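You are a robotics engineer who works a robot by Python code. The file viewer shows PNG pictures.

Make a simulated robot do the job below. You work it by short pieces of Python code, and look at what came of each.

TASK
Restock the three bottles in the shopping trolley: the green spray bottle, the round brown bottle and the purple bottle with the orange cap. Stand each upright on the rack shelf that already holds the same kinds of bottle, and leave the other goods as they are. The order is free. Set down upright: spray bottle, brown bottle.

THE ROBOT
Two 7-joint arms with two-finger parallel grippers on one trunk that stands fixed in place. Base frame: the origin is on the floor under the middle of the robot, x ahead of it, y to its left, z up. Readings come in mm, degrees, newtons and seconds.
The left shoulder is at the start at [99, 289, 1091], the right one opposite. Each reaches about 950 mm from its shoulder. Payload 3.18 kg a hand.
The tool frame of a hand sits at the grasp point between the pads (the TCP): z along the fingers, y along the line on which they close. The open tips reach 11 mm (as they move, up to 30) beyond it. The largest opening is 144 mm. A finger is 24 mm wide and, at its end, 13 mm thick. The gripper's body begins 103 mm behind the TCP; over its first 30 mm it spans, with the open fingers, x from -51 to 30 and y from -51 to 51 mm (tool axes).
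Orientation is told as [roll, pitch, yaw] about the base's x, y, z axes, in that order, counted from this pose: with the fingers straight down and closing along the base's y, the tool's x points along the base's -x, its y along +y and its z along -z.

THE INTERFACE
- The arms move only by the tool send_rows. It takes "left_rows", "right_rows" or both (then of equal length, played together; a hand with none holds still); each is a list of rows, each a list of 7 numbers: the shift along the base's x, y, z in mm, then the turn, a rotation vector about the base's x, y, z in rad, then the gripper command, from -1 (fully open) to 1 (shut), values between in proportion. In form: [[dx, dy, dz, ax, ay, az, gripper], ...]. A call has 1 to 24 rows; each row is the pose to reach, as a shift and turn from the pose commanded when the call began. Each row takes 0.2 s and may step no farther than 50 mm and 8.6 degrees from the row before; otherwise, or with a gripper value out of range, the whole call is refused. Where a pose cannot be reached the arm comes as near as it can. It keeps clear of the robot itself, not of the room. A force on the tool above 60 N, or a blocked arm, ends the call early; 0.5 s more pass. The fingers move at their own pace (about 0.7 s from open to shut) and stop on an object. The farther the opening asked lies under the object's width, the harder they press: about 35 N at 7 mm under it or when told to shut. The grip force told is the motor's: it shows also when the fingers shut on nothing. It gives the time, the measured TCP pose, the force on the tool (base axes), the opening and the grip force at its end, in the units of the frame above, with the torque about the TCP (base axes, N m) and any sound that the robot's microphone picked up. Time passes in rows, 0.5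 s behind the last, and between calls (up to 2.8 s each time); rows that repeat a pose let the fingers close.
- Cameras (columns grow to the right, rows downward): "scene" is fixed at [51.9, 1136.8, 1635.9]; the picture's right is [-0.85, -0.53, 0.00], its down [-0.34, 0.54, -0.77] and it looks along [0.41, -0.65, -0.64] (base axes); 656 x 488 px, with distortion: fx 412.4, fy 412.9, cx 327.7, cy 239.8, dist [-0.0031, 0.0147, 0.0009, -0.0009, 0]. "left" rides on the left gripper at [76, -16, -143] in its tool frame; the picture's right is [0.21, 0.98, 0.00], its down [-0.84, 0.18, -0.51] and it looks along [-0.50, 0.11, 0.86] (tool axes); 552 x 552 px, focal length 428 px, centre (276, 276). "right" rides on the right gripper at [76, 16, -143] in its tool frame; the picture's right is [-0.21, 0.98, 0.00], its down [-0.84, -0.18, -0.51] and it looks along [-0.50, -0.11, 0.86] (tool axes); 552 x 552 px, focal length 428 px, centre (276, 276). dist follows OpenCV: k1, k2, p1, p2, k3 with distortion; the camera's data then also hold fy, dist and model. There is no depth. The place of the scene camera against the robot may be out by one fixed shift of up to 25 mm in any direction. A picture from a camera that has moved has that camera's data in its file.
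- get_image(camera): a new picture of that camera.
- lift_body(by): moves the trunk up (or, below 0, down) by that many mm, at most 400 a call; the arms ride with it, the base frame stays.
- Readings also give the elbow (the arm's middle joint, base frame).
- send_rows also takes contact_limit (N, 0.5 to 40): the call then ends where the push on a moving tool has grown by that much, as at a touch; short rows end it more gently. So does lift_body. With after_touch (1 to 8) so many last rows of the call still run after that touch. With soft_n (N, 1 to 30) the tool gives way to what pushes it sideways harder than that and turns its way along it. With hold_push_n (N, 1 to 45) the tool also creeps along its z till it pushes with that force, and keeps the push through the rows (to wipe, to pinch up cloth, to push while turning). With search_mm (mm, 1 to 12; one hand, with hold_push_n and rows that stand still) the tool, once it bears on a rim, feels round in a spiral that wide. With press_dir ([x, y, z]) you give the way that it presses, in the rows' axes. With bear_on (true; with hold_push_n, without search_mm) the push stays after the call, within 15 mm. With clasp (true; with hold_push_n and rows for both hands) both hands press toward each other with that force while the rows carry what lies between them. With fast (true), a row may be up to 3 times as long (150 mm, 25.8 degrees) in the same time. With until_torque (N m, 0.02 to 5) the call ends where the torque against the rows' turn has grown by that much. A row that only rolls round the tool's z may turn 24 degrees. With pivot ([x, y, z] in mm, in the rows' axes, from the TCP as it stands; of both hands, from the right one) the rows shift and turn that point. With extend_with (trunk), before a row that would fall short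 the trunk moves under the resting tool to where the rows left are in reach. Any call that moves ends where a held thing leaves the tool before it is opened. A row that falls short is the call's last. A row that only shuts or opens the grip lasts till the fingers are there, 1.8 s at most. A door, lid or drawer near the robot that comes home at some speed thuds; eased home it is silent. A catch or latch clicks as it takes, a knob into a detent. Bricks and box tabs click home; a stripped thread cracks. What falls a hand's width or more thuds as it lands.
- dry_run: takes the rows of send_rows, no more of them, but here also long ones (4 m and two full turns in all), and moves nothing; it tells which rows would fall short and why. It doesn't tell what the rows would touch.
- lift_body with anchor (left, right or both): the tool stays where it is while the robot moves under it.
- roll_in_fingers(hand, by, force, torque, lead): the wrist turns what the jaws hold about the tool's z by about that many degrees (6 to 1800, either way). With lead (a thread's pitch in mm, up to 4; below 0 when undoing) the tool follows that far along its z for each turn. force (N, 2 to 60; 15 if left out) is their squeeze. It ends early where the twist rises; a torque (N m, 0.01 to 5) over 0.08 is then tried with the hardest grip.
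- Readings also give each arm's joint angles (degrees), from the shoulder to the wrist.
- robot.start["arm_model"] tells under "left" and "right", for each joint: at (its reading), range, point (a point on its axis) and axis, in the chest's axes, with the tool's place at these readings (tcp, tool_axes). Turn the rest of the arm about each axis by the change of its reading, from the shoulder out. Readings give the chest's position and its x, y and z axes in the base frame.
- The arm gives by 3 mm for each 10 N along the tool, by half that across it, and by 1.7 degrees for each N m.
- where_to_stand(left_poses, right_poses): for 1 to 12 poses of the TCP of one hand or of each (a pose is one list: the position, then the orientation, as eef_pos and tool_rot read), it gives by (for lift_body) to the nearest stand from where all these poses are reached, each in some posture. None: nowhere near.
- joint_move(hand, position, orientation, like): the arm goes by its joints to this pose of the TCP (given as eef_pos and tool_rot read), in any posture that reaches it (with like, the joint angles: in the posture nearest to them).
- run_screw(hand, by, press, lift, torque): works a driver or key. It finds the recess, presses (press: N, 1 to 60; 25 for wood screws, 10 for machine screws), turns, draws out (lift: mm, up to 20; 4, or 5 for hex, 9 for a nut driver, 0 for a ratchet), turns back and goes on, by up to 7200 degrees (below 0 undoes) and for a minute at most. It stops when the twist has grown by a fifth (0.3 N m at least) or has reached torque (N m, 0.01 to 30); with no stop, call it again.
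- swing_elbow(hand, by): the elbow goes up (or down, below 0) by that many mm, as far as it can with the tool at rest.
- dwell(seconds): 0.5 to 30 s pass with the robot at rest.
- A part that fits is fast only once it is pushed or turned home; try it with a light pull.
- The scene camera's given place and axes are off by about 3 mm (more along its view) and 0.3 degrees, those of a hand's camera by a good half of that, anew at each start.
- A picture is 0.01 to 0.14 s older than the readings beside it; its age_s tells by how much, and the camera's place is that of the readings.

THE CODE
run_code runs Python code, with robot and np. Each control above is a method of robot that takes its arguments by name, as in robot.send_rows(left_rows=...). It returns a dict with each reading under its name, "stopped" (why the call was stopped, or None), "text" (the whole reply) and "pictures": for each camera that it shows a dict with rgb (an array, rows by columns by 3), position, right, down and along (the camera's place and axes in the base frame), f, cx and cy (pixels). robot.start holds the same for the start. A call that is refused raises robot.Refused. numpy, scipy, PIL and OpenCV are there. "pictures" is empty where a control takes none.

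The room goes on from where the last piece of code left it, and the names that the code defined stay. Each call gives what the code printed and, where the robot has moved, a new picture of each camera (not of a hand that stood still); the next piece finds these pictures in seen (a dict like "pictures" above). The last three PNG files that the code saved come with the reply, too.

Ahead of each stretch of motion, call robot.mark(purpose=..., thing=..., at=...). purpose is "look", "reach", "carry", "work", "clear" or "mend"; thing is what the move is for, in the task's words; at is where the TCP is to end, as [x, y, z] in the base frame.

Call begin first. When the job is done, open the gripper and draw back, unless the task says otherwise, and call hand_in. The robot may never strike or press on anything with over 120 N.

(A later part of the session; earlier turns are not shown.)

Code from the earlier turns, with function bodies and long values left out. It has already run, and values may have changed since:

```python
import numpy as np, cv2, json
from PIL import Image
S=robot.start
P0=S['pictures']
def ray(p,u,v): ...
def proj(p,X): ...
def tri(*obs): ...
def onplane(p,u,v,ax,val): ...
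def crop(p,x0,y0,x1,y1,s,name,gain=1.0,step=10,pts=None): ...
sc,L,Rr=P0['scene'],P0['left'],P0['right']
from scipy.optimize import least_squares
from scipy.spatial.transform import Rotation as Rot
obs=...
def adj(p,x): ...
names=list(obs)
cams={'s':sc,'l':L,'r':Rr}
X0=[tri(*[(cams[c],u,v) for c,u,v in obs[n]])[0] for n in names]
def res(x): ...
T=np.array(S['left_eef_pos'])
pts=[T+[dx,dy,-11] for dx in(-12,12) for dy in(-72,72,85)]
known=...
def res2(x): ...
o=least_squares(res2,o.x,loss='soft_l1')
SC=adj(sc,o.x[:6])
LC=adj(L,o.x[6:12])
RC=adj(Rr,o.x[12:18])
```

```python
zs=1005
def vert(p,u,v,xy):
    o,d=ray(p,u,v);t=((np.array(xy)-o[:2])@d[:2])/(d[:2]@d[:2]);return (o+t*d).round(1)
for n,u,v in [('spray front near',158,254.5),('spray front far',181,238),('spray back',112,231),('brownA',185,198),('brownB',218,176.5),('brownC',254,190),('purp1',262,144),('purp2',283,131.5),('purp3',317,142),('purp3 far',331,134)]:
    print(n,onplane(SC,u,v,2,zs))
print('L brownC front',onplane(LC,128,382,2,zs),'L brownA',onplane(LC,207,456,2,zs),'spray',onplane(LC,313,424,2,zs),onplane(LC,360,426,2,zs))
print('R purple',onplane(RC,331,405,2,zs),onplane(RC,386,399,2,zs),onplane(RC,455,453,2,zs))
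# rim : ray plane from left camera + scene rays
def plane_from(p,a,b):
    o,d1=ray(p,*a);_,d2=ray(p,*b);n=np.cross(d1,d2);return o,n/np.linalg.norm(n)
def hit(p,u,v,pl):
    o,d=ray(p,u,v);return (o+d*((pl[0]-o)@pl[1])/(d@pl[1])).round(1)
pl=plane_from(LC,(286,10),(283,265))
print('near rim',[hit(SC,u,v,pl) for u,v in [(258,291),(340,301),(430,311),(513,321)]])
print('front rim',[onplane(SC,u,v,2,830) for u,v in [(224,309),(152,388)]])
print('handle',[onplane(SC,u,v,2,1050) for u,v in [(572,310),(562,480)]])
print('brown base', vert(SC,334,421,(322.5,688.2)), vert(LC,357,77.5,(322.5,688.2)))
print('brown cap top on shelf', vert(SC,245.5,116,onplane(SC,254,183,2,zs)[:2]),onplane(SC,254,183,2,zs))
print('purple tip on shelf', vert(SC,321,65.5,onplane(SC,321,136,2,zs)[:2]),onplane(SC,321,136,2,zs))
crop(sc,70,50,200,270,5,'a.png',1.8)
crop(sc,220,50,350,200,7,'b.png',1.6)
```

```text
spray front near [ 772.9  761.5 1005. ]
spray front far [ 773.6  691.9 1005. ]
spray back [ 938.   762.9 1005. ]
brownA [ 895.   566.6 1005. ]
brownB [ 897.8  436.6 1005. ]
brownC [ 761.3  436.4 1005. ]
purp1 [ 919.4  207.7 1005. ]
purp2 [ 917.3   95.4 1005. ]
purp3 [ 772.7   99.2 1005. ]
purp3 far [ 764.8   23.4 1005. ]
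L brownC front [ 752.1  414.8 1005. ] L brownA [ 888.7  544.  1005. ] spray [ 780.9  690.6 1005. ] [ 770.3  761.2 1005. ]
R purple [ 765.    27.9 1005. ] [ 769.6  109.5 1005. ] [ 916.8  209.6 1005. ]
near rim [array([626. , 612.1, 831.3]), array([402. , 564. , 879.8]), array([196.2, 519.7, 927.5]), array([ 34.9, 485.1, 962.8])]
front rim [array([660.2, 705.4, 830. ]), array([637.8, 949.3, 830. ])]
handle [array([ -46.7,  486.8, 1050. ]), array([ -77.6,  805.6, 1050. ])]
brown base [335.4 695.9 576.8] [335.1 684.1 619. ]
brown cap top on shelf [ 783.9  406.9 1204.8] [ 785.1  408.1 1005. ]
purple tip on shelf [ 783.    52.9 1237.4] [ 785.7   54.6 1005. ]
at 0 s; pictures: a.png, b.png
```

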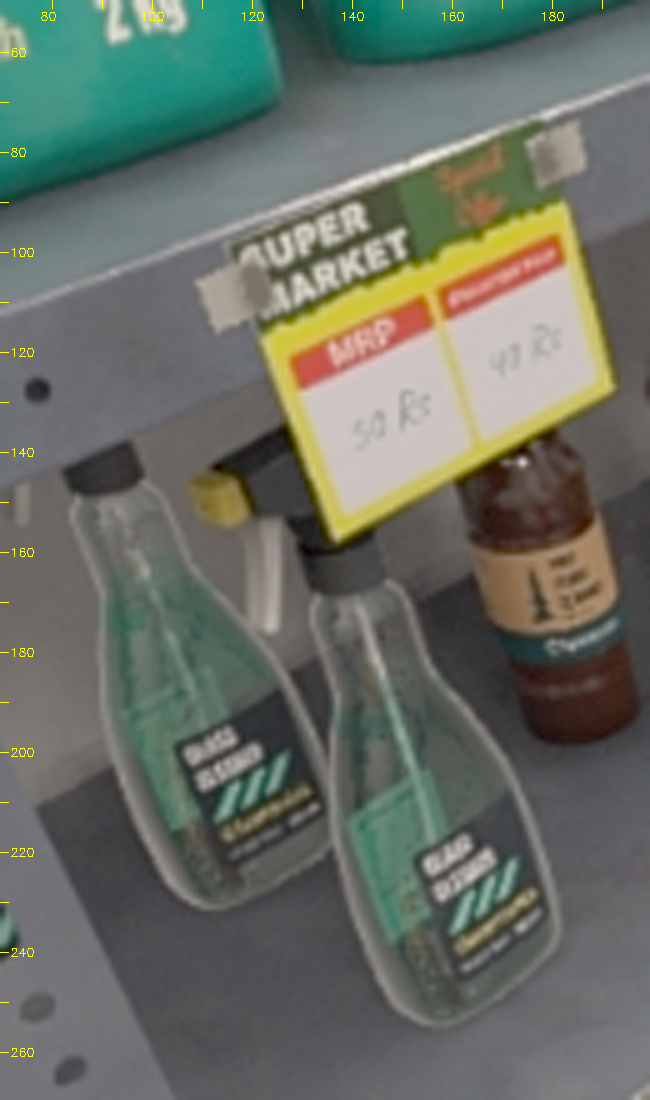

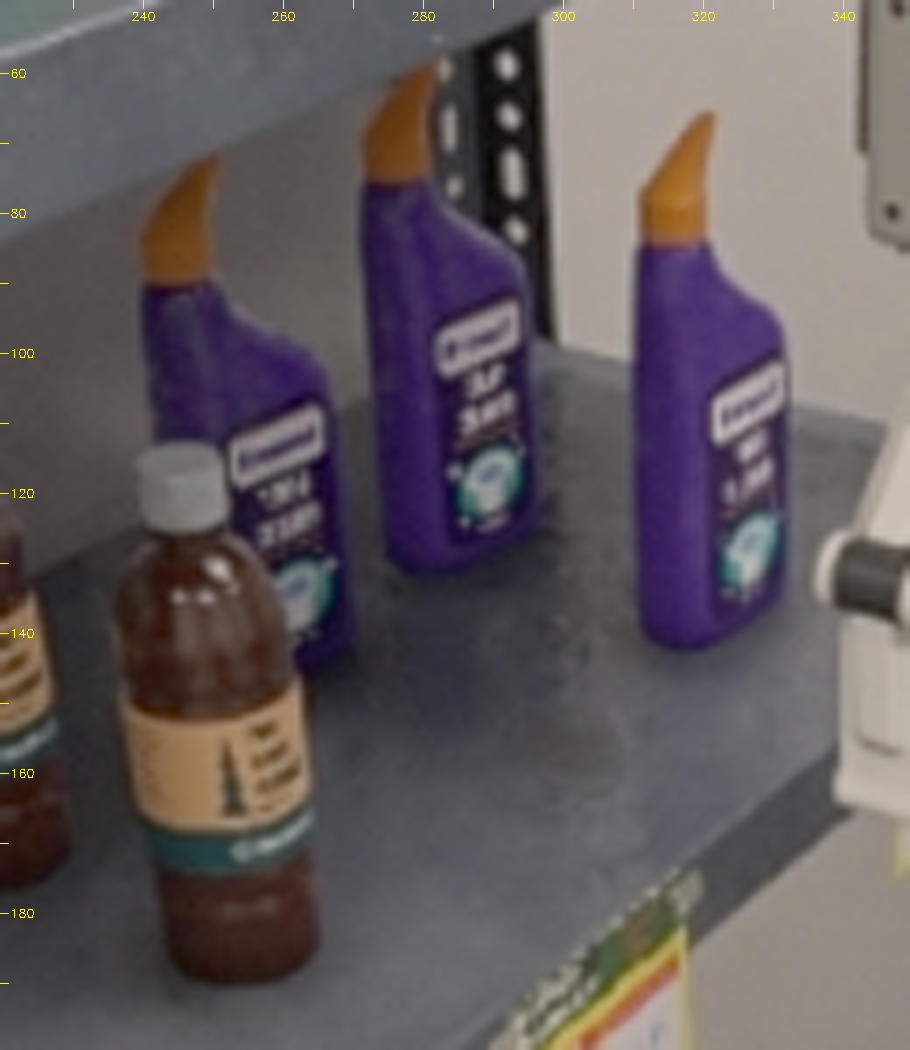

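```python
crop(L,270,0,552,300,4,'a.png',1.2)
crop(sc,350,290,540,488,6,'b.png',1.3)
crop(sc,330,0,480,100,8,'c.png',1.5)
for z in (570,590):
    print(z,'scene floor',[onplane(SC,u,v,2,z) for u,v in [(413,416),(390,485),(375,398),(285,366),(235,440),(360,402)]])
    print(z,'left floor',[onplane(LC,u,v,2,z) for u,v in [(313,10),(303,175),(440,195),(500,30)]])
```

```text
570 scene floor [array([165.7, 569.1, 570. ]), array([144.9, 753.4, 570. ]), array([275.1, 577.4, 570. ]), array([546.6, 628.9, 570. ]), array([525.3, 869.4, 570. ]), array([304.6, 609.8, 570. ])]
570 left floor [array([251.4, 586. , 570. ]), array([539.4, 639.1, 570. ]), array([520.6, 936.1, 570. ]), array([211.6, 918.3, 570. ])]
590 scene floor [array([163.8, 580. , 590. ]), array([143.4, 760.8, 590. ]), array([271.2, 588.1, 590. ]), array([537.6, 638.6, 590. ]), array([516.7, 874.6, 590. ]), array([300.1, 619.9, 590. ])]
590 left floor [array([252.2, 584.7, 590. ]), array([533.6, 636.6, 590. ]), array([515.2, 926.8, 590. ]), array([213.2, 909.4, 590. ])]
at 0 s; pictures: a.png, b.png, c.png
```

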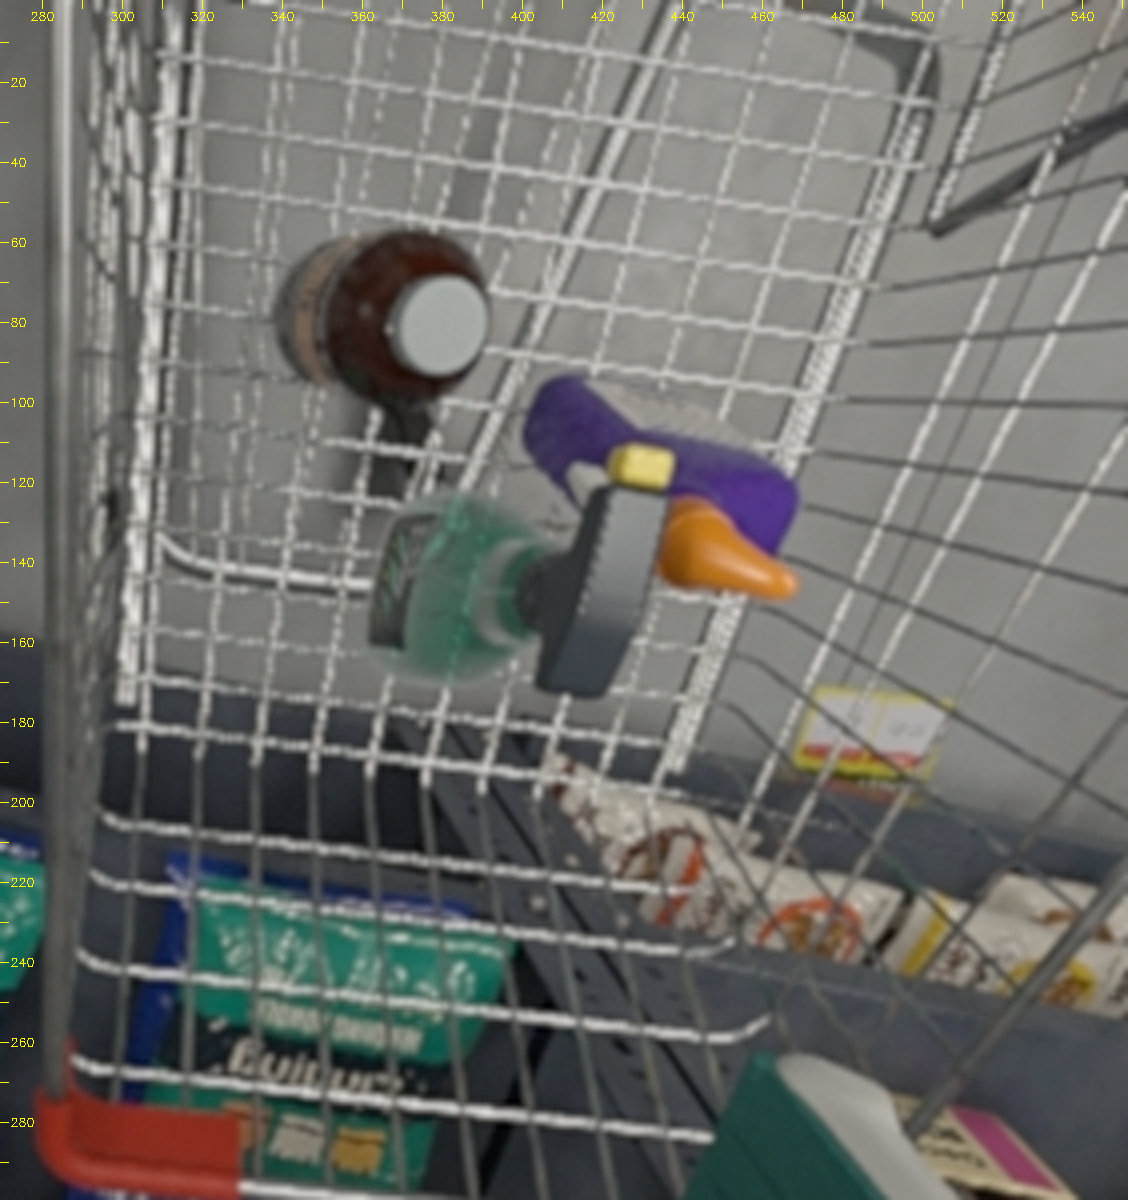

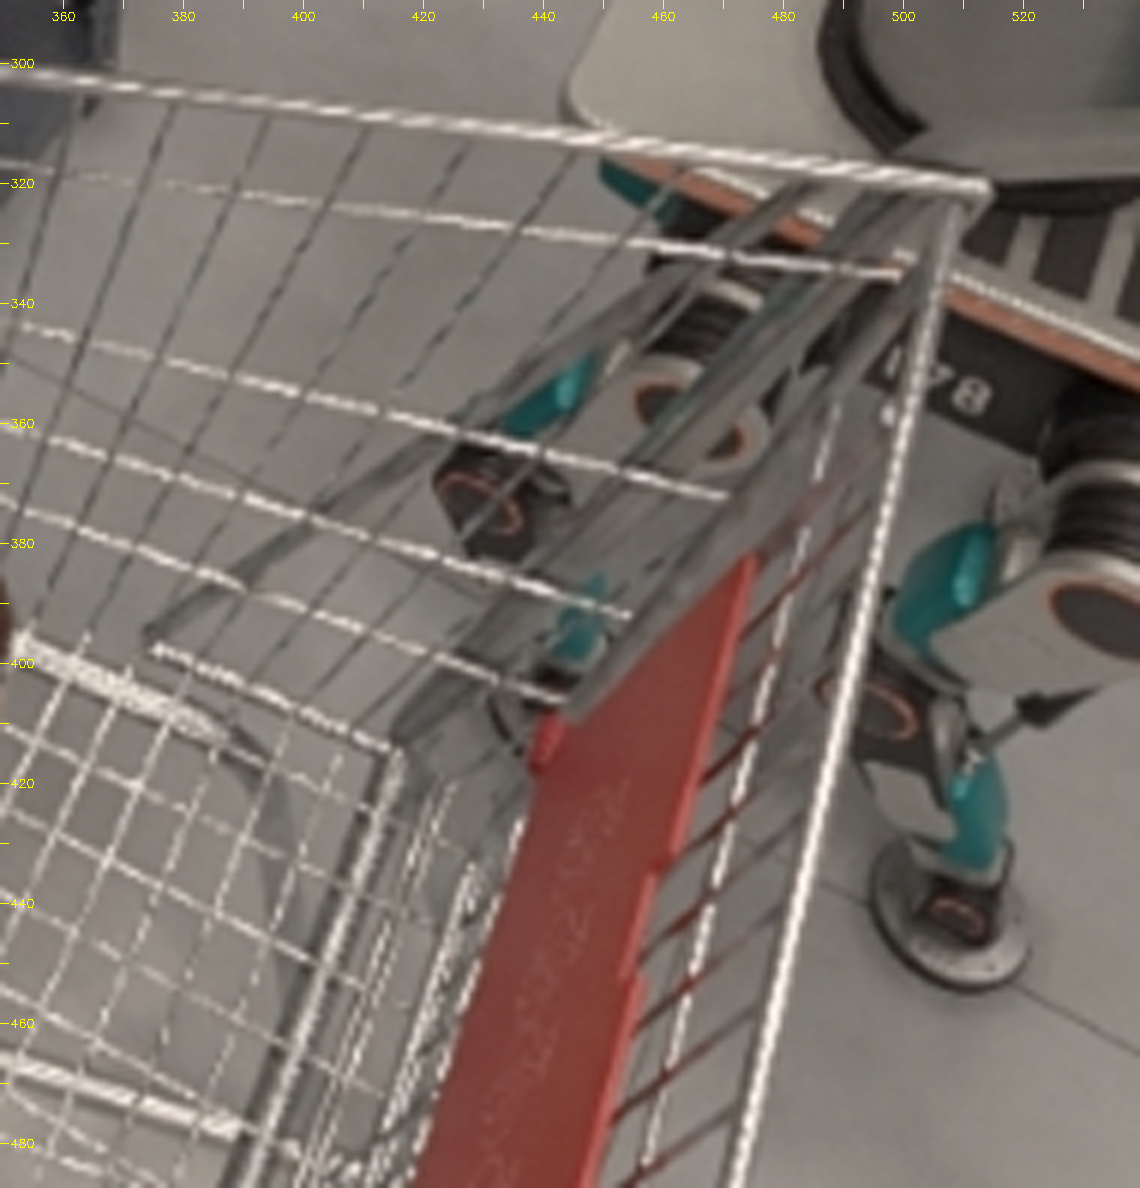

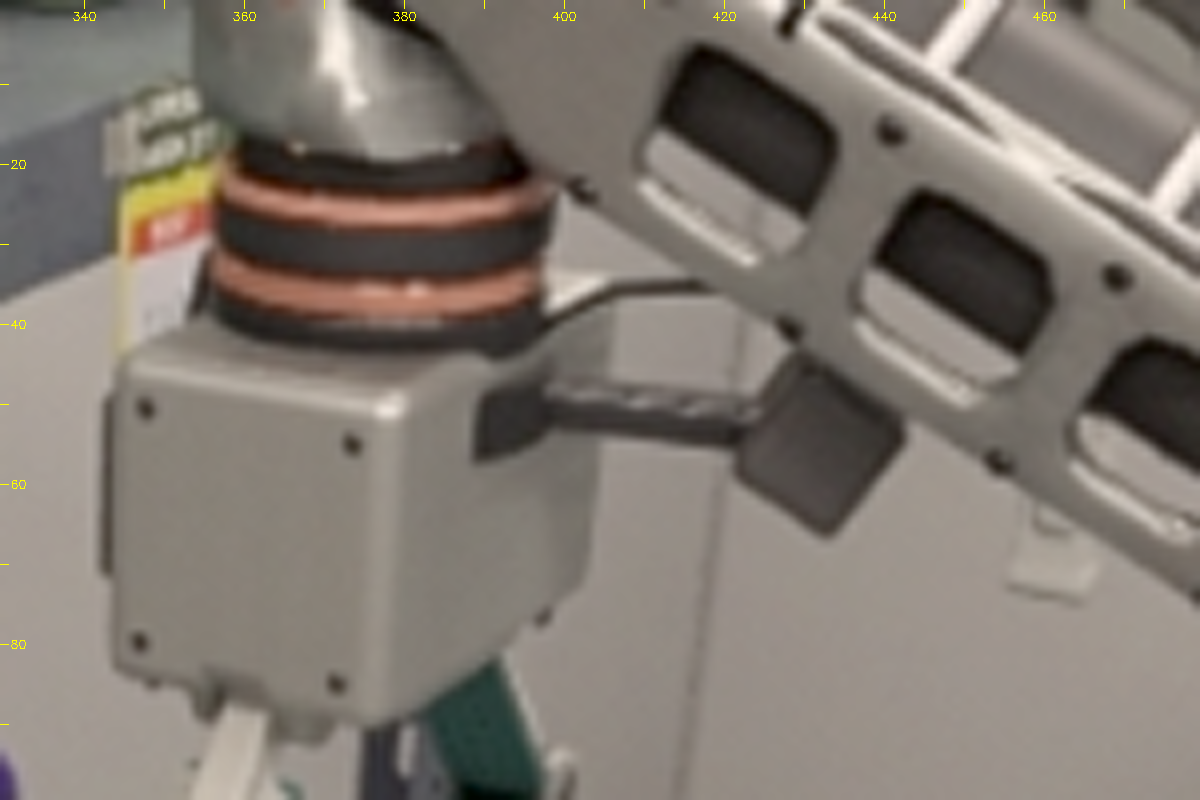

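```python
for n,u,v,y in [('tl',344,45,51),('tr',379,50,51),('bl',344,83,51),('br',377,90,51),('ringL',356,24,0),('ringR',399,24,0),('wristL',353.5,5,0),('cam1',421,57,-5),('cam2',433,67,-5),('cam3',443,54,-5),('cam4',430,43,-5),('knuckle',346,132,85)]:
    print(n,onplane(SC,u,v,1,543.7+y)-T)
pl=plane_from(LC,(313,5),(301.5,170))
print('near floor rail',[hit(SC,u,v,pl) for u,v in [(382,409),(355,398),(322,383),(287,366)]])
pl=plane_from(LC,(437,3),(387,118))
print('mid floor rail',[hit(SC,u,v,pl) for u,v in [(385,478),(350,466),(313,454)]])
print(tri((SC,374,397),(LC,313,5)))
crop(sc,255,345,365,488,8,'a.png',1.0)
```

```text
tl [ 26.9  51.  164. ]
tr [-29.7  51.  165.3]
bl [ 25.6  51.  109.7]
br [-31.1  51.  109.8]
ringL [ 36.3   0.  181.1]
ringR [-33.9   0.  189.1]
wristL [ 41.7   0.  206. ]
cam1 [-71.5  -5.  148.7]
cam2 [-91.9  -5.  137.8]
cam3 [-103.5   -5.   157.5]
cam4 [-82.1  -5.  169.2]
knuckle [ 0.4 85.  49. ]
near floor rail [array([247.6, 586.1, 551.5]), array([325.5, 599.3, 555.1]), array([425. , 615.6, 567. ]), array([534.7, 633.3, 585.4])]
mid floor rail [array([154.7, 775. , 646.8]), array([240.1, 778.9, 602.7]), array([343.3, 784.4, 547.2])]
(array([259.1, 587.6, 601.7]), [14.5, 14.5])
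at 0 s; pictures: a.png
```

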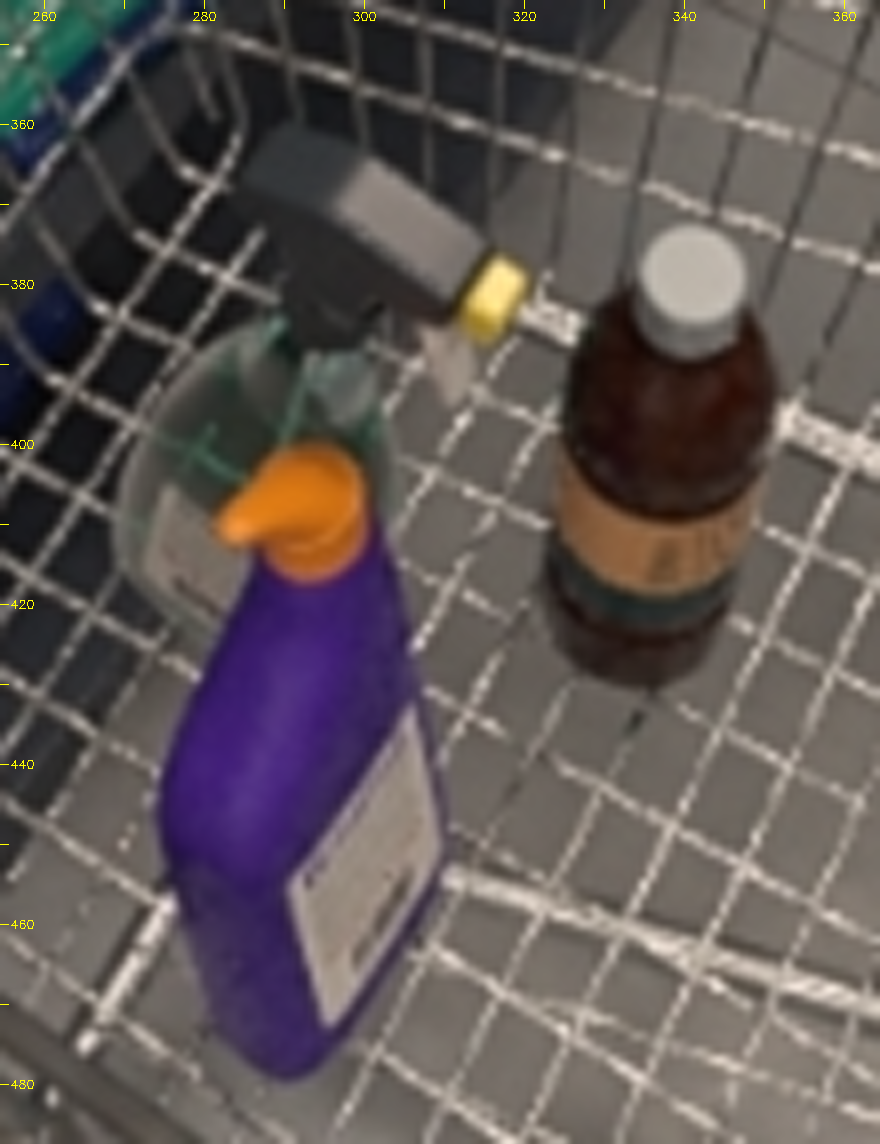

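```python
def rectify(p,org,eu,ev,ur,vr,s,gain=1.5,grid=20):
    us=np.arange(ur[0],ur[1],1/s);vs=np.arange(vr[1],vr[0],-1/s)
    U,V=np.meshgrid(us,vs)
    X=np.array(org)+U.reshape(-1,1)*np.array(eu)+V.reshape(-1,1)*np.array(ev)
    uv=proj(p,X).astype(np.float32)
    im=cv2.remap(p['rgb'],uv[:,0].reshape(U.shape),uv[:,1].reshape(U.shape),cv2.INTER_CUBIC)
    im=(255*(im/255.)**(1/gain)).clip(0,255).astype(np.uint8)
    ov=im.copy()
    for u in range(int(np.ceil(ur[0]/grid))*grid,int(ur[1]),grid):
        x=int((u-ur[0])*s);cv2.line(ov,(x,0),(x,im.shape[0]),(255,255,0),1)
    for v in range(int(np.ceil(vr[0]/grid))*grid,int(vr[1]),grid):
        y=int((vr[1]-v)*s);cv2.line(ov,(0,y),(im.shape[1],y),(255,255,0),1)
    im=cv2.addWeighted(im,.8,ov,.2,0)
    for u in range(int(np.ceil(ur[0]/grid))*grid,int(ur[1]),grid):
        cv2.putText(im,str(u),(int((u-ur[0])*s)-10,12),0,0.4,(255,255,0),1)
    for v in range(int(np.ceil(vr[0]/grid))*grid,int(vr[1]),grid):
        cv2.putText(im,str(v),(0,int((vr[1]-v)*s)+4),0,0.4,(255,255,0),1)
    return im
a=rectify(SC,(792,725,zs),(0,-1,0),(0,0,1),(-100,100),(-40,300),2.5,1.8)
b=rectify(SC,(785,408,zs),(-.71,-.70,0),(0,0,1),(-60,60),(-40,300),2.5,1.8)
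c=rectify(SC,(787,65,zs),(0,-1,0),(0,0,1),(-100,100),(-40,300),2.5,1.8)
Image.fromarray(np.hstack([a,b,c])).save('a.png')
print('brown base',tri((SC,334,420),(LC,354.5,77.5)))
print('purple cap base',tri((SC,293,410),(LC,442,135)))
print('spray head back',tri((SC,288.5,364),(LC,415,173)),'head ridge',tri((SC,298.5,367),(LC,423,152)))
print('spray collar',tri((SC,296,384),(LC,407,148)))
print('trigger tip',tri((SC,311,395),(LC,413,116)))
```

```text
brown base (array([339.3, 689.3, 566.8]), [0.1, 0.1])
purple cap base (array([374.9, 806.5, 772.7]), [0.5, 0.5])
spray head back (array([419.4, 757.5, 850.1]), [2.5, 2.5]) head ridge (array([390.6, 755.5, 857.5]), [0.2, 0.2])
spray collar (array([402.1, 757.3, 783.6]), [1.0, 1.0])
trigger tip (array([360.3, 754.7, 769.7]), [1.5, 1.5])
at 0 s; pictures: a.png
```

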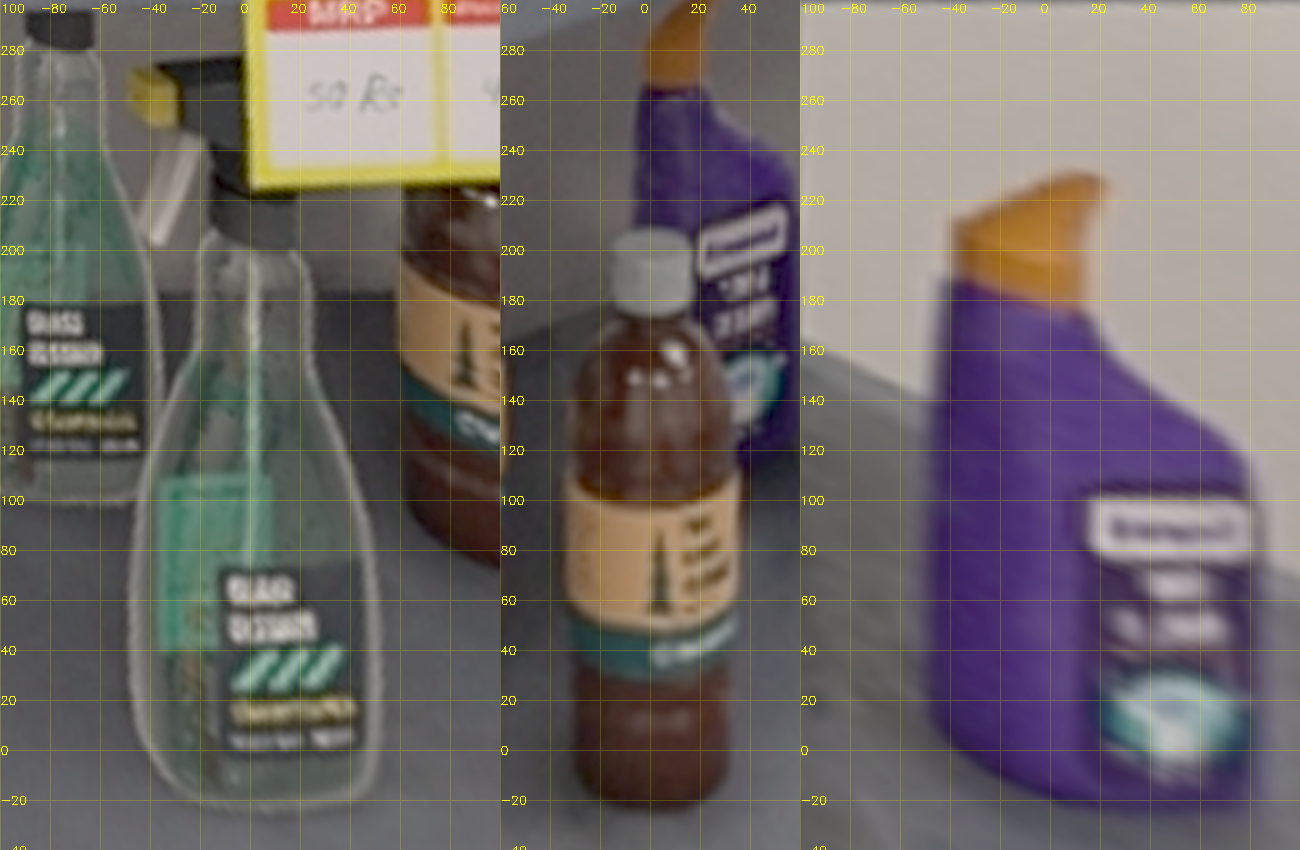

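```python
AM=S['arm_model']['left']
q_at=np.array(AM['at']);RNG=np.array(AM['range']);PT=np.array(AM['point']);AX=np.array(AM['axis']);AX/=np.linalg.norm(AX,axis=1)[:,None]
TCP0=np.array(AM['tcp']);TA0=np.array(AM['tool_axes']).T
CH=[np.array(S['chest position']),np.array(S['chest axes']).T]
def fk(q,ch=None):
    c,Cm=ch or CH
    Rm=np.eye(3);t=np.zeros(3);pts=[];axs=[]
    for i in range(7):
        pts.append(Rm@PT[i]+t);axs.append(Rm@AX[i])
        Ri=Rot.from_rotvec(AX[i]*np.radians(q[i]-q_at[i])).as_matrix()
        t=t+Rm@(PT[i]-Ri@PT[i]);Rm=Rm@Ri
    return Cm@(Rm@TCP0+t)+c, Cm@Rm@TA0, np.array(pts)@Cm.T+c, np.array(axs)@Cm.T
R0=np.diag([-1.,1,-1])
def R_of(rpy): return Rot.from_euler('xyz',rpy,degrees=True).as_matrix()@R0
def rpy_of(Rm): return Rot.from_matrix(Rm@R0.T).as_euler('xyz',degrees=True)
def Rh(az,th): return R_of([0,-(90-th),az])
p,Rm,pts,axs=fk(q_at);print(p,Rm,pts,sep='\n')
print(Rh(0,45))
def ik(p,Rm,q0,it=60,ch=None,w=None):
    q=np.array(q0,float)
    for _ in range(it):
        pp,RR,pts,axs=fk(q,ch)
        e=np.r_[(p-pp)/250,Rot.from_matrix(Rm@RR.T).as_rotvec()]
        if np.abs(e).max()<2e-4:break
        J=np.vstack([np.cross(axs,pp-pts).T/250,axs.T])
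        free=np.ones(7,bool)
        for k in range(3):
            Jf=J*free
            dq=np.degrees(Jf.T@np.linalg.solve(Jf@Jf.T+1e-3*np.eye(6),e))
            bad=((q+dq<RNG[:,0])|(q+dq>RNG[:,1]))&free
            if not bad.any():break
            free&=~bad
        dq*=min(1,15/np.abs(dq).max());q=np.clip(q+dq,RNG[:,0],RNG[:,1])
    return q,np.abs(e).max()
lean=Rot.from_rotvec(np.radians(4.7)*np.array([np.sin(np.radians(5)),-np.cos(np.radians(5)),0])).as_matrix()
up=lean@[0,0,1];print('up',up)
Bb=np.array([339,689.3,575]);Sb=np.array([418,756,581]);Pb=np.array([396,831,579])
poses={'brown':(Bb+up*120,lean@Rh(20,47)),'spray':(Sb+up*170,lean@Rh(50,47)),'purple':(Pb+up*130+[-3,-15,0],lean@Rh(78,47)),
 'sb':(np.array([775,545,1130.]),Rh(0,47)),'ss':(np.array([740,850,1180.]),Rh(10,47)),'sp':(np.array([765,185,1140.]),Rh(-15,47))}
rs=np.random.RandomState(0)
for n,(p,Rm) in poses.items():
    print(n,p,rpy_of(Rm));sol=[]
    for k in range(60):
        q,e=ik(p,Rm,rs.uniform(RNG[:,0],RNG[:,1]))
        if e<1e-3: sol.append((fk(q)[2][3],q))
    sol.sort(key=lambda s:-s[0][2])
    for el,q in sol[::max(1,len(sol)//9)]: print('   ',el.round(0),q.round(0))
```

```text
[ 360.73  544.   1307.3 ]
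[[-1. -0.  0.]
 [-0.  1. -0.]
 [-0. -0. -1.]]
[[  98.73  215.3  1092.44]
 [  98.73  288.3  1092.44]
 [  80.78  348.3  1181.88]
 [  69.45  487.6  1397.14]
 [ 153.98  517.1  1464.47]
 [ 360.5   544.2  1558.25]
 [ 360.53  544.1  1503.27]]
[[-0.71  0.    0.71]
 [ 0.    1.    0.  ]
 [-0.71  0.   -0.71]]
up [-0.08 -0.01  1.  ]
brown [329.2  688.44 694.6 ] [ -1.8  -47.53  21.28]
code10:34: RuntimeWarning: divide by zero encountered in scalar divide
  dq*=min(1,15/np.abs(dq).max());q=np.clip(q+dq,RNG[:,0],RNG[:,1])
    [ 147.  634. 1201.] [  -5.  114.  -69.  118.  -42.  -58. -171.]
    [ 141.  634. 1201.] [  -2.  113.  -70.  118.  -43.  -57. -172.]
    [  39.  638. 1181.] [  44.  112. -102.  118.  115.   38.  -33.]
    [ 315.  576. 1156.] [126.  48. 133. 118. 103.  91. -11.]
    [ 324.  570. 1150.] [123.  47. 133. 118. 103.  94. -11.]
    [ 399.  492. 1052.] [ 100.   30.  131.  118.    4. -119. -103.]
    [-123.  575. 1049.] [ 109.  132. -133.  118. -159.   18. -134.]
    [-142.  549. 1006.] [-61.  42.  47. 118.  50. -25.  32.]
    [-150.  523.  965.] [ 126.  143. -133.  118.   61.  -32.   19.]
    [-138.  459.  873.] [-37.  24.  52. 118.  71. -52.   5.]
    [348. 354. 834.] [  60.    6.  112.  118.   60. -144.  -39.]
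    [346. 353. 832.] [  59.    6.  111.  118.   61. -144.  -38.]
    [-98. 410. 810.] [-24.  15.  58. 118.  75. -68.  -1.]
    [ 85. 327. 730.] [  11.    1.   79.  118.   77. -108.  -12.]
spray [404.12 754.79 750.43] [ -4.8  -46.23  53.38]
    [ 292.  553. 1254.] [ 149.   43.  136.  118.   -6.  -53. -149.]
    [ 108.  633. 1214.] [ 17. 114. -60. 118.  15. -46. 152.]
    [ 408.  458. 1189.] [ 125.   24.  130.  118.   -8.  -67. -110.]
    [   3.  640. 1115.] [  85.  110. -107.  118.   32.  -52.  115.]
    [ -42.  619. 1026.] [ 122.  119. -129.  118.   41.  -60.   95.]
    [ -4. 485. 803.] [-10.  29.  47. 118.  48. -86.  53.]
    [258. 325. 766.] [ 38.   1.  74. 118. 149. 103. 118.]
    [ 47. 438. 763.] [  1.  20.  52. 118.  46. -92.  42.]
    [222. 337. 752.] [  32.    3.   70.  118.   36. -102.    9.]
    [113. 391. 742.] [ 13.  12.  58. 118.  43. -98.  29.]
purple [382.39 815.07 708.56] [ -6.28 -44.2   82.33]
    [ 357.  523. 1201.] [ -48.  143.  -37.  105.   17.  -37. -140.]
    [ 177.  632. 1187.] [166.  68. 146. 105.  43. -53. 164.]
    [ 138.  644. 1164.] [  1. 106. -42. 105.  45. -58. 155.]
    [ 414.  461. 1157.] [119.  25. 136. 105. 162.  38.  54.]
    [ 118.  649. 1148.] [ 15. 103. -51. 105.  46. -61. 151.]
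    [  98.  652. 1130.] [ 35. 100. -67. 105.  47. -64. 146.]
    [  76.  653. 1107.] [ 67.  99. -94. 105.  47. -68. 141.]
    [ 444.  407. 1097.] [108.  15. 127. 105.  -9. -42. -78.]
    [392. 314. 876.] [ 68.  -1.  94. 105. -10. -68. -13.]
    [ 36. 507. 807.] [ -4.  34.  39. 105.  33. -94.  84.]
    [299. 325. 789.] [ 46.   1.  76. 105. 134.  80. 150.]
    [279. 332. 778.] [ 42.   2.  73. 105. 135.  83. 153.]
sb [ 775.  545. 1130.] [  0. -43.   0.]
    [ 358.  316. 1348.] [152.   1. 132.  70.  51.  62. 102.]
    [ 267.  525. 1314.] [-17. 138.  19.  70. 147. -50.  14.]
    [ 268.  550. 1283.] [-22. 131.  33.  70. 135. -58.  22.]
    [ 270.  560. 1266.] [-25. 128.  42.  70. 129. -62.  26.]
    [ 276.  573. 1237.] [-33. 125.  56.  70. 122. -69.  30.]
    [ 455.  277. 1172.] [ 115.   -6.   69.   70.  -16. -114.  -19.]
    [ 336.  565. 1109.] [ 102.   53.  -47.   70.   98. -105.   41.]
    [ 347.  557. 1096.] [  99.   50.  -39.   70.   95. -109.   42.]
    [ 454.  371. 1067.] [ 95.  11.  29.  70. 116. 139.  93.]
    [ 437.  419. 1049.] [ 91.  20.  16.  70. 133. 140. 104.]
ss [ 740.  850. 1180.] [ -0. -43.  10.]
sp [ 765.  185. 1140.] [  0. -43. -15.]
    [ 317.  410. 1359.] [ 158.   23. -139.   86.  132.  -48.   45.]
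    [ 326.  426. 1343.] [ 155.   26. -133.   86.  126.  -53.   49.]
    [ 366.  466. 1267.] [ 138.   34. -105.   86.  112.  -74.   61.]
    [ 373.  469. 1252.] [ 135.   35. -100.   86.  110.  -78.   62.]
    [ 397.  469. 1201.] [-57. 145.  99.  86. 105. -91.  66.]
    [ 403.  467. 1187.] [ 120.   34.  -77.   86. -133.   94. -170.]
    [ 408.  464. 1176.] [117.  34. -73.  86. 103. -97.  67.]
    [ 411.  462. 1168.] [ 115.   33.  -70.   86.  102. -100.   68.]
    [ 433.  435. 1114.] [ 104.   27.  -51.   86.   98. -115.   70.]
    [ 458.  305. 1027.] [  89.    4.  -14.   86.   85. -151.   71.]
    [ 458.  300. 1026.] [  88.    3.  -13.   86.   85. -152.   71.]
    [ 457.  288. 1023.] [  88.    1.  -10.   86.   83. -154.   71.]
    [ 457.  286. 1023.] [  88.    1.  -10.   86.   83. -154.   70.]
    [ 457.  274. 1021.] [ 88.  -2.  -7.  86. 127. 156. 115.]
at 0 s; pictures: none, as the robot has not moved
```

```python
poses['ss']=(np.array([728,622,1180.]),Rh(5,47))
poses['hover']=(np.array([300,680,1130.]),lean@Rh(20,47))
poses['pre']=(np.array([540,560,1150.]),Rh(5,47))
SH=fk(q_at)[2][1]
def ik_el(p,Rm,ez,q0,it=100):
    def f(q):
        pp,RR,pts,_=fk(q)
        return np.r_[(p-pp)/250,Rot.from_matrix(Rm@RR.T).as_rotvec(),(pts[3][0]-ez)/1000]
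    o=least_squares(f,q0,bounds=([-66,80,-147,2,-720,-170,-720],[170,160,147,144,720,170,720]),x_scale=50)
    q=o.x.copy();q[4]=(q[4]+180)%360-180;q[6]=(q[6]+180)%360-180
    return q,np.abs(o.fun).max()
for n,xs in [('hover',(-50,30,120)),('brown',(-50,30,120)),('spray',(30,120,200)),('purple',(120,200,280)),('pre',(50,120,200)),('sb',(265,280)),('ss',(265,280)),('sp',(330,370))]:
    p,Rm=poses[n];print(n)
    for x in xs:
        out=[]
        for s in(1,-1):
            for k in range(8):
                q,e=ik_el(p,Rm,x,[10,125,-30,100,rs.uniform(-180,180),s*60,rs.uniform(-180,180)])
                if e<1e-3 and q[5]*s>0 and fk(q)[2][3][2]>1100: out.append(q);break
        if out: print('  ',fk(out[0])[2][3].round(0),*[q.round(0) for q in out])
```

```text
hover
brown
   [ -50.  619. 1133.] [  82.  119. -124.  118.  136.   22.  -58.] [  82.  119. -124.  118.  -33.  -22.  133.]
   [  30.  637. 1178.] [  49.  112. -104.  118.  116.   36.  -34.] [  49.  112. -104.  118.  -45.  -36.  165.]
   [ 120.  637. 1200.] [  7. 112. -76. 118. 108.  53. -24.] [   7.  112.  -76.  118.  -44.  -53. -176.]
spray
   [  30.  642. 1150.] [  63.  109.  -92.  118. -178.   49.  -80.] [ 63. 109. -92. 118.  28. -49. 126.]
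   [ 120.  630. 1221.] [ 12. 115. -57. 118. 170.  46. -47.] [ 12. 115. -57. 118.  13. -46. 157.]
   [ 200.  602. 1251.] [-12. 124. -46. 118. 158.  47. -22.] [ -12.  124.  -46.  118.    3.  -47. -178.]
purple
   [ 120.  648. 1150.] [  13.  103.  -49.  106. -167.   61.  -61.] [ 13. 103. -49. 105.  46. -61. 151.]
   [ 200.  623. 1197.] [ -20.  116.  -32.  106. -166.   51.  -38.] [-20. 116. -32. 105.  41. -51. 169.]
   [ 280.  581. 1214.] [ -35.  129.  -32.  106. -170.   42.  -11.] [ -35.  129.  -32.  105.   32.  -42. -169.]
pre
   [  50.  466. 1408.] [ 28. 153. -25. 112. -32.  35. 160.] [ 28. 153. -25. 112. 166. -35.  -3.]
   [ 120.  651. 1132.] [  22.   93.   32.  112.  122. -106.   61.]
sb
   [ 280.  461. 1358.] [-15. 152.  -4.  70. -20.  42. 148.] [ -15.  152.   -4.   70. -178.  -42.  -10.]
ss
   [ 265.  440. 1380.] [-11. 157. -22.  66.   1.  51. 131.] [ -11.  157.  -23.   66. -152.  -51.  -22.]
   [ 280.  595. 1172.] [ -55.  118.  105.   66. -131.   99.  157.]
sp
   [ 330.  432. 1336.] [ -26.  153.   50.   86.  -84.   54. -158.] [-26. 153.  50.  86. 124. -54.  51.]
   [ 370.  468. 1259.] [ -44.  146.   78.   86. -111.   76. -161.] [-44. 146.  78.  86. 111. -76.  61.]
at 0 s; pictures: none, as the robot has not moved
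```

```python
from scipy.spatial.transform import Slerp
cur_p=np.array(S['left_eef_pos']);cur_R=R_of(S['left_tool_rot'])
def rows_for(wps,g,p0=None,Rm0=None):
    p0=cur_p if p0 is None else p0;Rm0=cur_R if Rm0 is None else Rm0
    gs=np.broadcast_to(g,len(wps))
    return [[*map(float,p-p0),*map(float,Rot.from_matrix(Rm@Rm0.T).as_rotvec()),float(gg)] for (p,Rm),gg in zip(wps,gs)]
def dense(wps,st=20,sa=4):
    out=[]
    for (a,Ra),(b,Rb) in zip(wps[:-1],wps[1:]):
        rv=Rot.from_matrix(Rb@Ra.T).as_rotvec()
        n=int(max(1,np.ceil(np.linalg.norm(np.array(b)-a)/st),np.ceil(np.degrees(np.linalg.norm(rv))/sa)))
        out+=[(np.array(a)+(np.array(b)-a)*k/n,Rot.from_rotvec(rv*k/n).as_matrix()@Ra) for k in range(1,n+1)]
    return out
def sim(wps,q,ch=None):
    prev=fk(q,ch)[:2]
    for w in wps:
        em=0
        for p,Rm in dense([prev,w]):
            q,e=ik(p,Rm,q,ch=ch);em=max(em,e)
        prev=w
        pts=fk(q,ch)[2]
        print(np.round(w[0]),'q',q.round(0),'el',pts[3].round(0),'wr',pts[5].round(0),'err %.3f'%em)
    return q
A=np.array
Rb=poses['brown'][1]
chain=[(A([330,640,1050.]),Rh(12,70)),(A([295,675,850.]),Rb),poses['brown'],(A([360,680,880.]),Rb),(A([460,620,1090.]),Rh(12,47)),(A([570,555,1140.]),Rh(3,47)),(A([775,535,1135.]),Rh(0,47)),(A([600,535,1180.]),Rh(0,47))]
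np.seterr(all='ignore')
sim(chain,q_at)
r=robot.dry_run(left_rows=rows_for(chain,-1));print(r)
print(robot.where_to_stand(left_poses=[[*map(float,poses[k][0]),*map(float,rpy_of(poses[k][1]))] for k in('brown','spray','purple','sb','ss','sp')])['text'])
```

```text
[ 330.  640. 1050.] q [  93.  121.  -51.  118. -113.  115.  156.] el [ -59.  614. 1142.] wr [ 246.  622. 1286.] err 0.000
[295. 675. 850.] q [ 110.  147. -103.  129. -108.   46.  166.] el [-187.  513. 1055.] wr [ 123.  641. 1024.] err 0.064
[329. 688. 695.] q [ 132.  147. -131.  116. -127.   39.  166.] el [-148.  507.  936.] wr [152. 642. 865.] err 0.060
[360. 680. 880.] q [ 134.  142. -105.  132. -133.   72.  172.] el [-128.  538.  952.] wr [ 185.  620. 1049.] err 0.038
[ 460.  620. 1090.] q [ 137.  106.  -82.  121. -132.  110.  170.] el [  40.  647. 1059.] wr [ 293.  584. 1274.] err 0.000
[ 570.  555. 1140.] q [ 105.   85.  -51.  109. -131.  108.  171.] el [ 156.  648. 1113.] wr [ 399.  546. 1324.] err 0.000
[ 775.  535. 1135.] q [ 108.   55.  -57.   71. -141.  100.  160.] el [ 328.  571. 1128.] wr [ 604.  535. 1319.] err 0.000
[ 600.  535. 1180.] q [ 113.   76.  -54.  101. -136.  116.  164.] el [ 209.  635. 1128.] wr [ 429.  535. 1364.] err 0.000
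{'stopped': None, 'text': 'left hand would fall short: row 2, 3 (row 2: joint 2, 7 at its end (1 is at the shoulder); short by 29.0 mm and 4.0 degrees; another posture of the arm reaches the last pose; with extend_with the robot looks for a place from which the rows are in reach)', 'left hand would fall short': 'row 2, 3 (row 2: joint 2, 7 at its end (1 is at the shoulder); short by 29.0 mm and 4.0 degrees; another posture of the arm reaches the last pose; with extend_with the robot looks for a place from which the rows are in reach)', 'pictures': {}}
by: 0.0
at 0 s; pictures: scene
```

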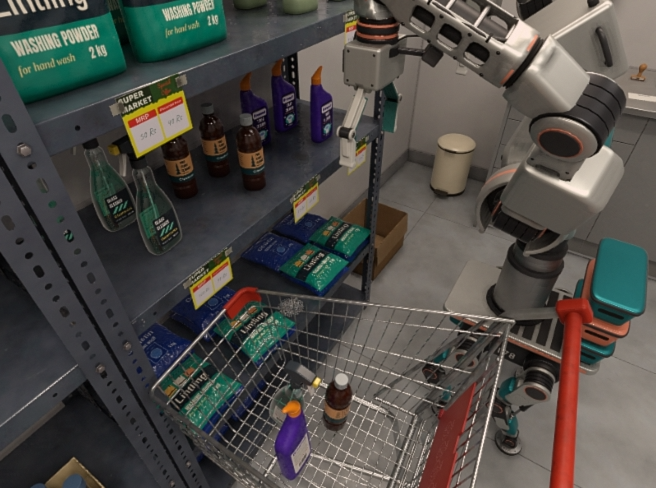

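```python
def segd(a,b,c,d):
    t=np.linspace(0,1,25)[:,None];P=a+(b-a)*t
    u=d-c;s=np.clip(((P-c)@u)/(u@u),0,1)[:,None]
    return np.linalg.norm(P-(c+s*u),axis=1).min()
print(onplane(SC,572,308,1,478),onplane(SC,500,316,1,485))
TR={'nearrim':(A([640,615,829.]),A([35,485,963.]),5),'backrim':(A([45,487,961.]),A([0,1005,961.]),8),'handle':(A([-48,478,1042.]),A([-93,1000,1042.]),25),
 'strut':(A([45,485,945.]),A([-48,478,1042.]),15),'front':(A([662,640,829.]),A([635,980,829.]),6),'far':(A([620,990,831.]),A([0,1005,961.]),5),
 'seat':(A([95,560,870.]),A([62,940,870.]),8),'nearmid':(A([600,625,740.]),A([70,515,830.]),4),
 'upper':(A([661,-130,1360.]),A([661,920,1360.]),0),'upper2':(A([661,-130,1405.]),A([661,920,1405.]),0),'tag':(A([659,677,1305.]),A([659,801,1305.]),0),'tag2':(A([659,677,1305.]),A([659,677,1400.]),0),
 'shelf':(A([660,-130,1006.]),A([660,920,1006.]),0),'post':(A([665,925,0.]),A([665,925,1800.]),8)}
def caps(q,ch=None):
    p,Rm,pts,_=fk(q,ch);t=lambda v:p+Rm@A(v,float)
    return {'upper':(pts[1],pts[3],65),'elb':(pts[3],pts[4],62),'fore':(pts[4],pts[5],48),'ring':(pts[5],t([0,0,-175]),40),
      'bodyA':(t([0,-25,-160]),t([0,-25,-125]),36),'bodyB':(t([0,25,-160]),t([0,25,-125]),36),'fit':(t([-35,0,-150]),t([-35,0,-118]),18),'cam':(t([85,-30,-153]),t([85,0,-153]),22),
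      'f1':(t([0,-50,-100]),t([0,-50,10]),14),'f2':(t([0,50,-100]),t([0,50,10]),14)}
def clear(q,ch=None):
    return min((round(segd(a,b,c,d)-r-r2),k,k2) for k,(a,b,r) in caps(q,ch).items() for k2,(c,d,r2) in TR.items())
def marg(q): 
    m=np.minimum(q-RNG[:,0],RNG[:,1]-q);return round(m.min()),int(m.argmin())+1
def sim(wps,q,ch=None,pr=True):
    prev=fk(q,ch)[:2];worst=[]
    for w in wps:
        em=0;cl=[];mg=[]
        for i,(p,Rm) in enumerate(dense([prev,w])):
            q,e=ik(p,Rm,q,ch=ch);em=max(em,e);mg.append(marg(q))
            if i%2==0: cl.append(clear(q,ch))
        cl.append(clear(q,ch));prev=w
        if pr: print(np.round(w[0]),'q',q.round(0),'el',fk(q,ch)[2][3].round(0),'err %.3f'%em,min(cl),min(mg))
    return q
for az in (20,35):
  for x in (0,60,120):
    g=(Bb+up*120,lean@Rh(az,47))
    q,e=ik_el(*g,x,[40,112,-95,118,-30,-40,150])
    print('az',az,'x',x,q.round(0),clear(q),e)
    sim([(A([315,685,780.]),g[1]),(A([360,680,900.]),g[1]),(A([460,620,1090.]),Rh(12,47)),(A([570,555,1140.]),Rh(3,47)),(A([775,535,1135.]),Rh(0,47))],q)
```

```text
[ -46.6  478.  1046.9] [ 61.  485.  961.8]
az 20 x 0 [  62.  114. -113.  118.  -43.  -31.  156.] (-1, 'fore', 'seat') 3.2953940376501125e-10
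[315. 685. 780.] q [  57.  128. -103.  127.  -43.  -21.  152.] el [ -43.  595. 1231.] err 0.000 (4, 'fore', 'seat') (17, 4)
[360. 680. 900.] q [ 45. 140. -78. 132. -32. -10. 152.] el [ -30.  545. 1319.] err 0.000 (40, 'fore', 'backrim') (7, 2)
[ 460.  620. 1090.] q [ 42. 147. -41. 120. -49.  33. 166.] el [ -20.  504. 1362.] err 0.033 (49, 'cam', 'nearrim') (0, 2)
[ 570.  555. 1140.] q [ 25. 145. -19. 109. -47.  38. 170.] el [  69.  507. 1384.] err 0.027 (126, 'upper', 'handle') (0, 2)
[ 775.  535. 1135.] q [-15. 145.   8.  71. -42.  45. 162.] el [ 270.  492. 1342.] err 0.000 (23, 'fore', 'upper') (2, 2)
az 20 x 60 [ 34. 111. -95. 118. -46. -42. 172.] (5, 'fore', 'seat') 3.267566484055351e-10
[315. 685. 780.] q [ 40. 126. -95. 127. -51. -32. 172.] el [  13.  601. 1261.] err 0.000 (6, 'fore', 'seat') (0, 7)
[360. 680. 900.] q [ 39. 141. -77. 132. -48. -14. 172.] el [  -9.  540. 1334.] err 0.000 (41, 'cam', 'nearmid') (0, 7)
[ 460.  620. 1090.] q [ 43. 147. -40. 120. -53.  33. 171.] el [ -22.  504. 1361.] err 0.022 (49, 'cam', 'nearrim') (0, 2)
[ 570.  555. 1140.] q [ 25. 145. -18. 109. -48.  38. 170.] el [  69.  508. 1383.] err 0.011 (126, 'upper', 'handle') (0, 2)
[ 775.  535. 1135.] q [-15. 145.   8.  71. -42.  45. 162.] el [ 270.  493. 1342.] err 0.000 (23, 'fore', 'upper') (2, 2)
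az 20 x 120 [   7.  112.  -76.  118.  -44.  -53. -176.] (8, 'fore', 'seat') 2.7963551474385896e-12
[315. 685. 780.] q [   5.  127.  -79.  127.  -49.  -56. -164.] el [ 135.  596. 1286.] err 0.000 (7, 'fore', 'seat') (0, 7)
[360. 680. 900.] q [  20.  145.  -74.  132.  -62.  -32. -158.] el [  79.  520. 1374.] err 0.000 (41, 'cam', 'nearmid') (2, 2)
[ 460.  620. 1090.] q [  63.  128.  -38.  122.  -93.   59. -172.] el [ -43.  587. 1248.] err 0.011 (49, 'cam', 'nearrim') (0, 2)
[ 570.  555. 1140.] q [  34.  117.   -2.  110.  -96.   68. -172.] el [  71.  614. 1255.] err 0.052 (70, 'upper', 'handle') (0, 7)
[ 775.  535. 1135.] q [ -17.  125.   36.   77.  -94.   59. -172.] el [ 237.  574. 1273.] err 0.160 (49, 'ring', 'upper') (0, 7)
az 35 x 0 [  67.  113. -115.  124.  -13.  -44.  144.] (12, 'bodyA', 'nearmid') 2.2737367544323206e-15
[315. 685. 780.] q [  60.  126. -101.  133.   -6.  -36.  135.] el [ -42.  600. 1220.] err 0.000 (2, 'cam', 'nearmid') (11, 4)
[360. 680. 900.] q [ 42. 140. -73. 138.  15. -27. 129.] el [ -16.  547. 1323.] err 0.000 (9, 'cam', 'nearrim') (6, 4)
[ 460.  620. 1090.] q [ 50. 140. -38. 121. 130. -42.  24.] el [ -38.  536. 1323.] err 0.000 (25, 'cam', 'nearrim') (0, 2)
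[ 570.  555. 1140.] q [ 29. 134. -13. 109. 137. -48.  25.] el [  62.  553. 1342.] err 0.000 (105, 'upper', 'handle') (8, 2)
[ 775.  535. 1135.] q [-17. 139.  18.  71. 148. -50.  14.] el [ 267.  519. 1321.] err 0.000 (23, 'fore', 'upper') (8, 2)
az 35 x 60 [ 37. 110. -93. 124. -18. -50. 162.] (12, 'bodyA', 'nearmid') 5.002220859751105e-15
[315. 685. 780.] q [ 36. 125. -90. 133. -19. -43. 161.] el [  29.  605. 1261.] err 0.000 (2, 'cam', 'nearmid') (11, 4)
[360. 680. 900.] q [ 30. 143. -70. 138.  -8. -27. 158.] el [  35.  531. 1358.] err 0.000 (9, 'cam', 'nearrim') (4, 2)
[ 460.  620. 1090.] q [ 50. 140. -38. 121. 130. -42.  24.] el [ -38.  536. 1323.] err 0.000 (25, 'cam', 'nearrim') (0, 2)
[ 570.  555. 1140.] q [ 29. 134. -13. 109. 137. -48.  25.] el [  62.  553. 1342.] err 0.000 (105, 'upper', 'handle') (8, 2)
[ 775.  535. 1135.] q [-17. 139.  18.  71. 148. -50.  14.] el [ 267.  518. 1321.] err 0.000 (23, 'fore', 'upper') (8, 2)
az 35 x 120 [  7. 111. -72. 124. -20. -58. 177.] (12, 'bodyA', 'nearmid') 1.1281684919595137e-11
[315. 685. 780.] q [ 24. 125. -83. 133. -23. -48. 172.] el [  69.  603. 1275.] err 0.000 (2, 'cam', 'nearmid') (0, 7)
[360. 680. 900.] q [ 23. 145. -69. 138. -18. -30. 172.] el [  65.  521. 1372.] err 0.000 (9, 'cam', 'nearrim') (0, 7)
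[ 460.  620. 1090.] q [ 50. 140. -38. 121. 130. -42.  24.] el [ -38.  536. 1323.] err 0.000 (25, 'cam', 'nearrim') (0, 2)
[ 570.  555. 1140.] q [ 29. 134. -13. 109. 137. -48.  25.] el [  62.  553. 1342.] err 0.000 (105, 'upper', 'handle') (8, 2)
[ 775.  535. 1135.] q [-17. 139.  18.  71. 148. -50.  14.] el [ 267.  518. 1321.] err 0.000 (23, 'fore', 'upper') (8, 2)
at 0 s; pictures: none, as the robot has not moved
```

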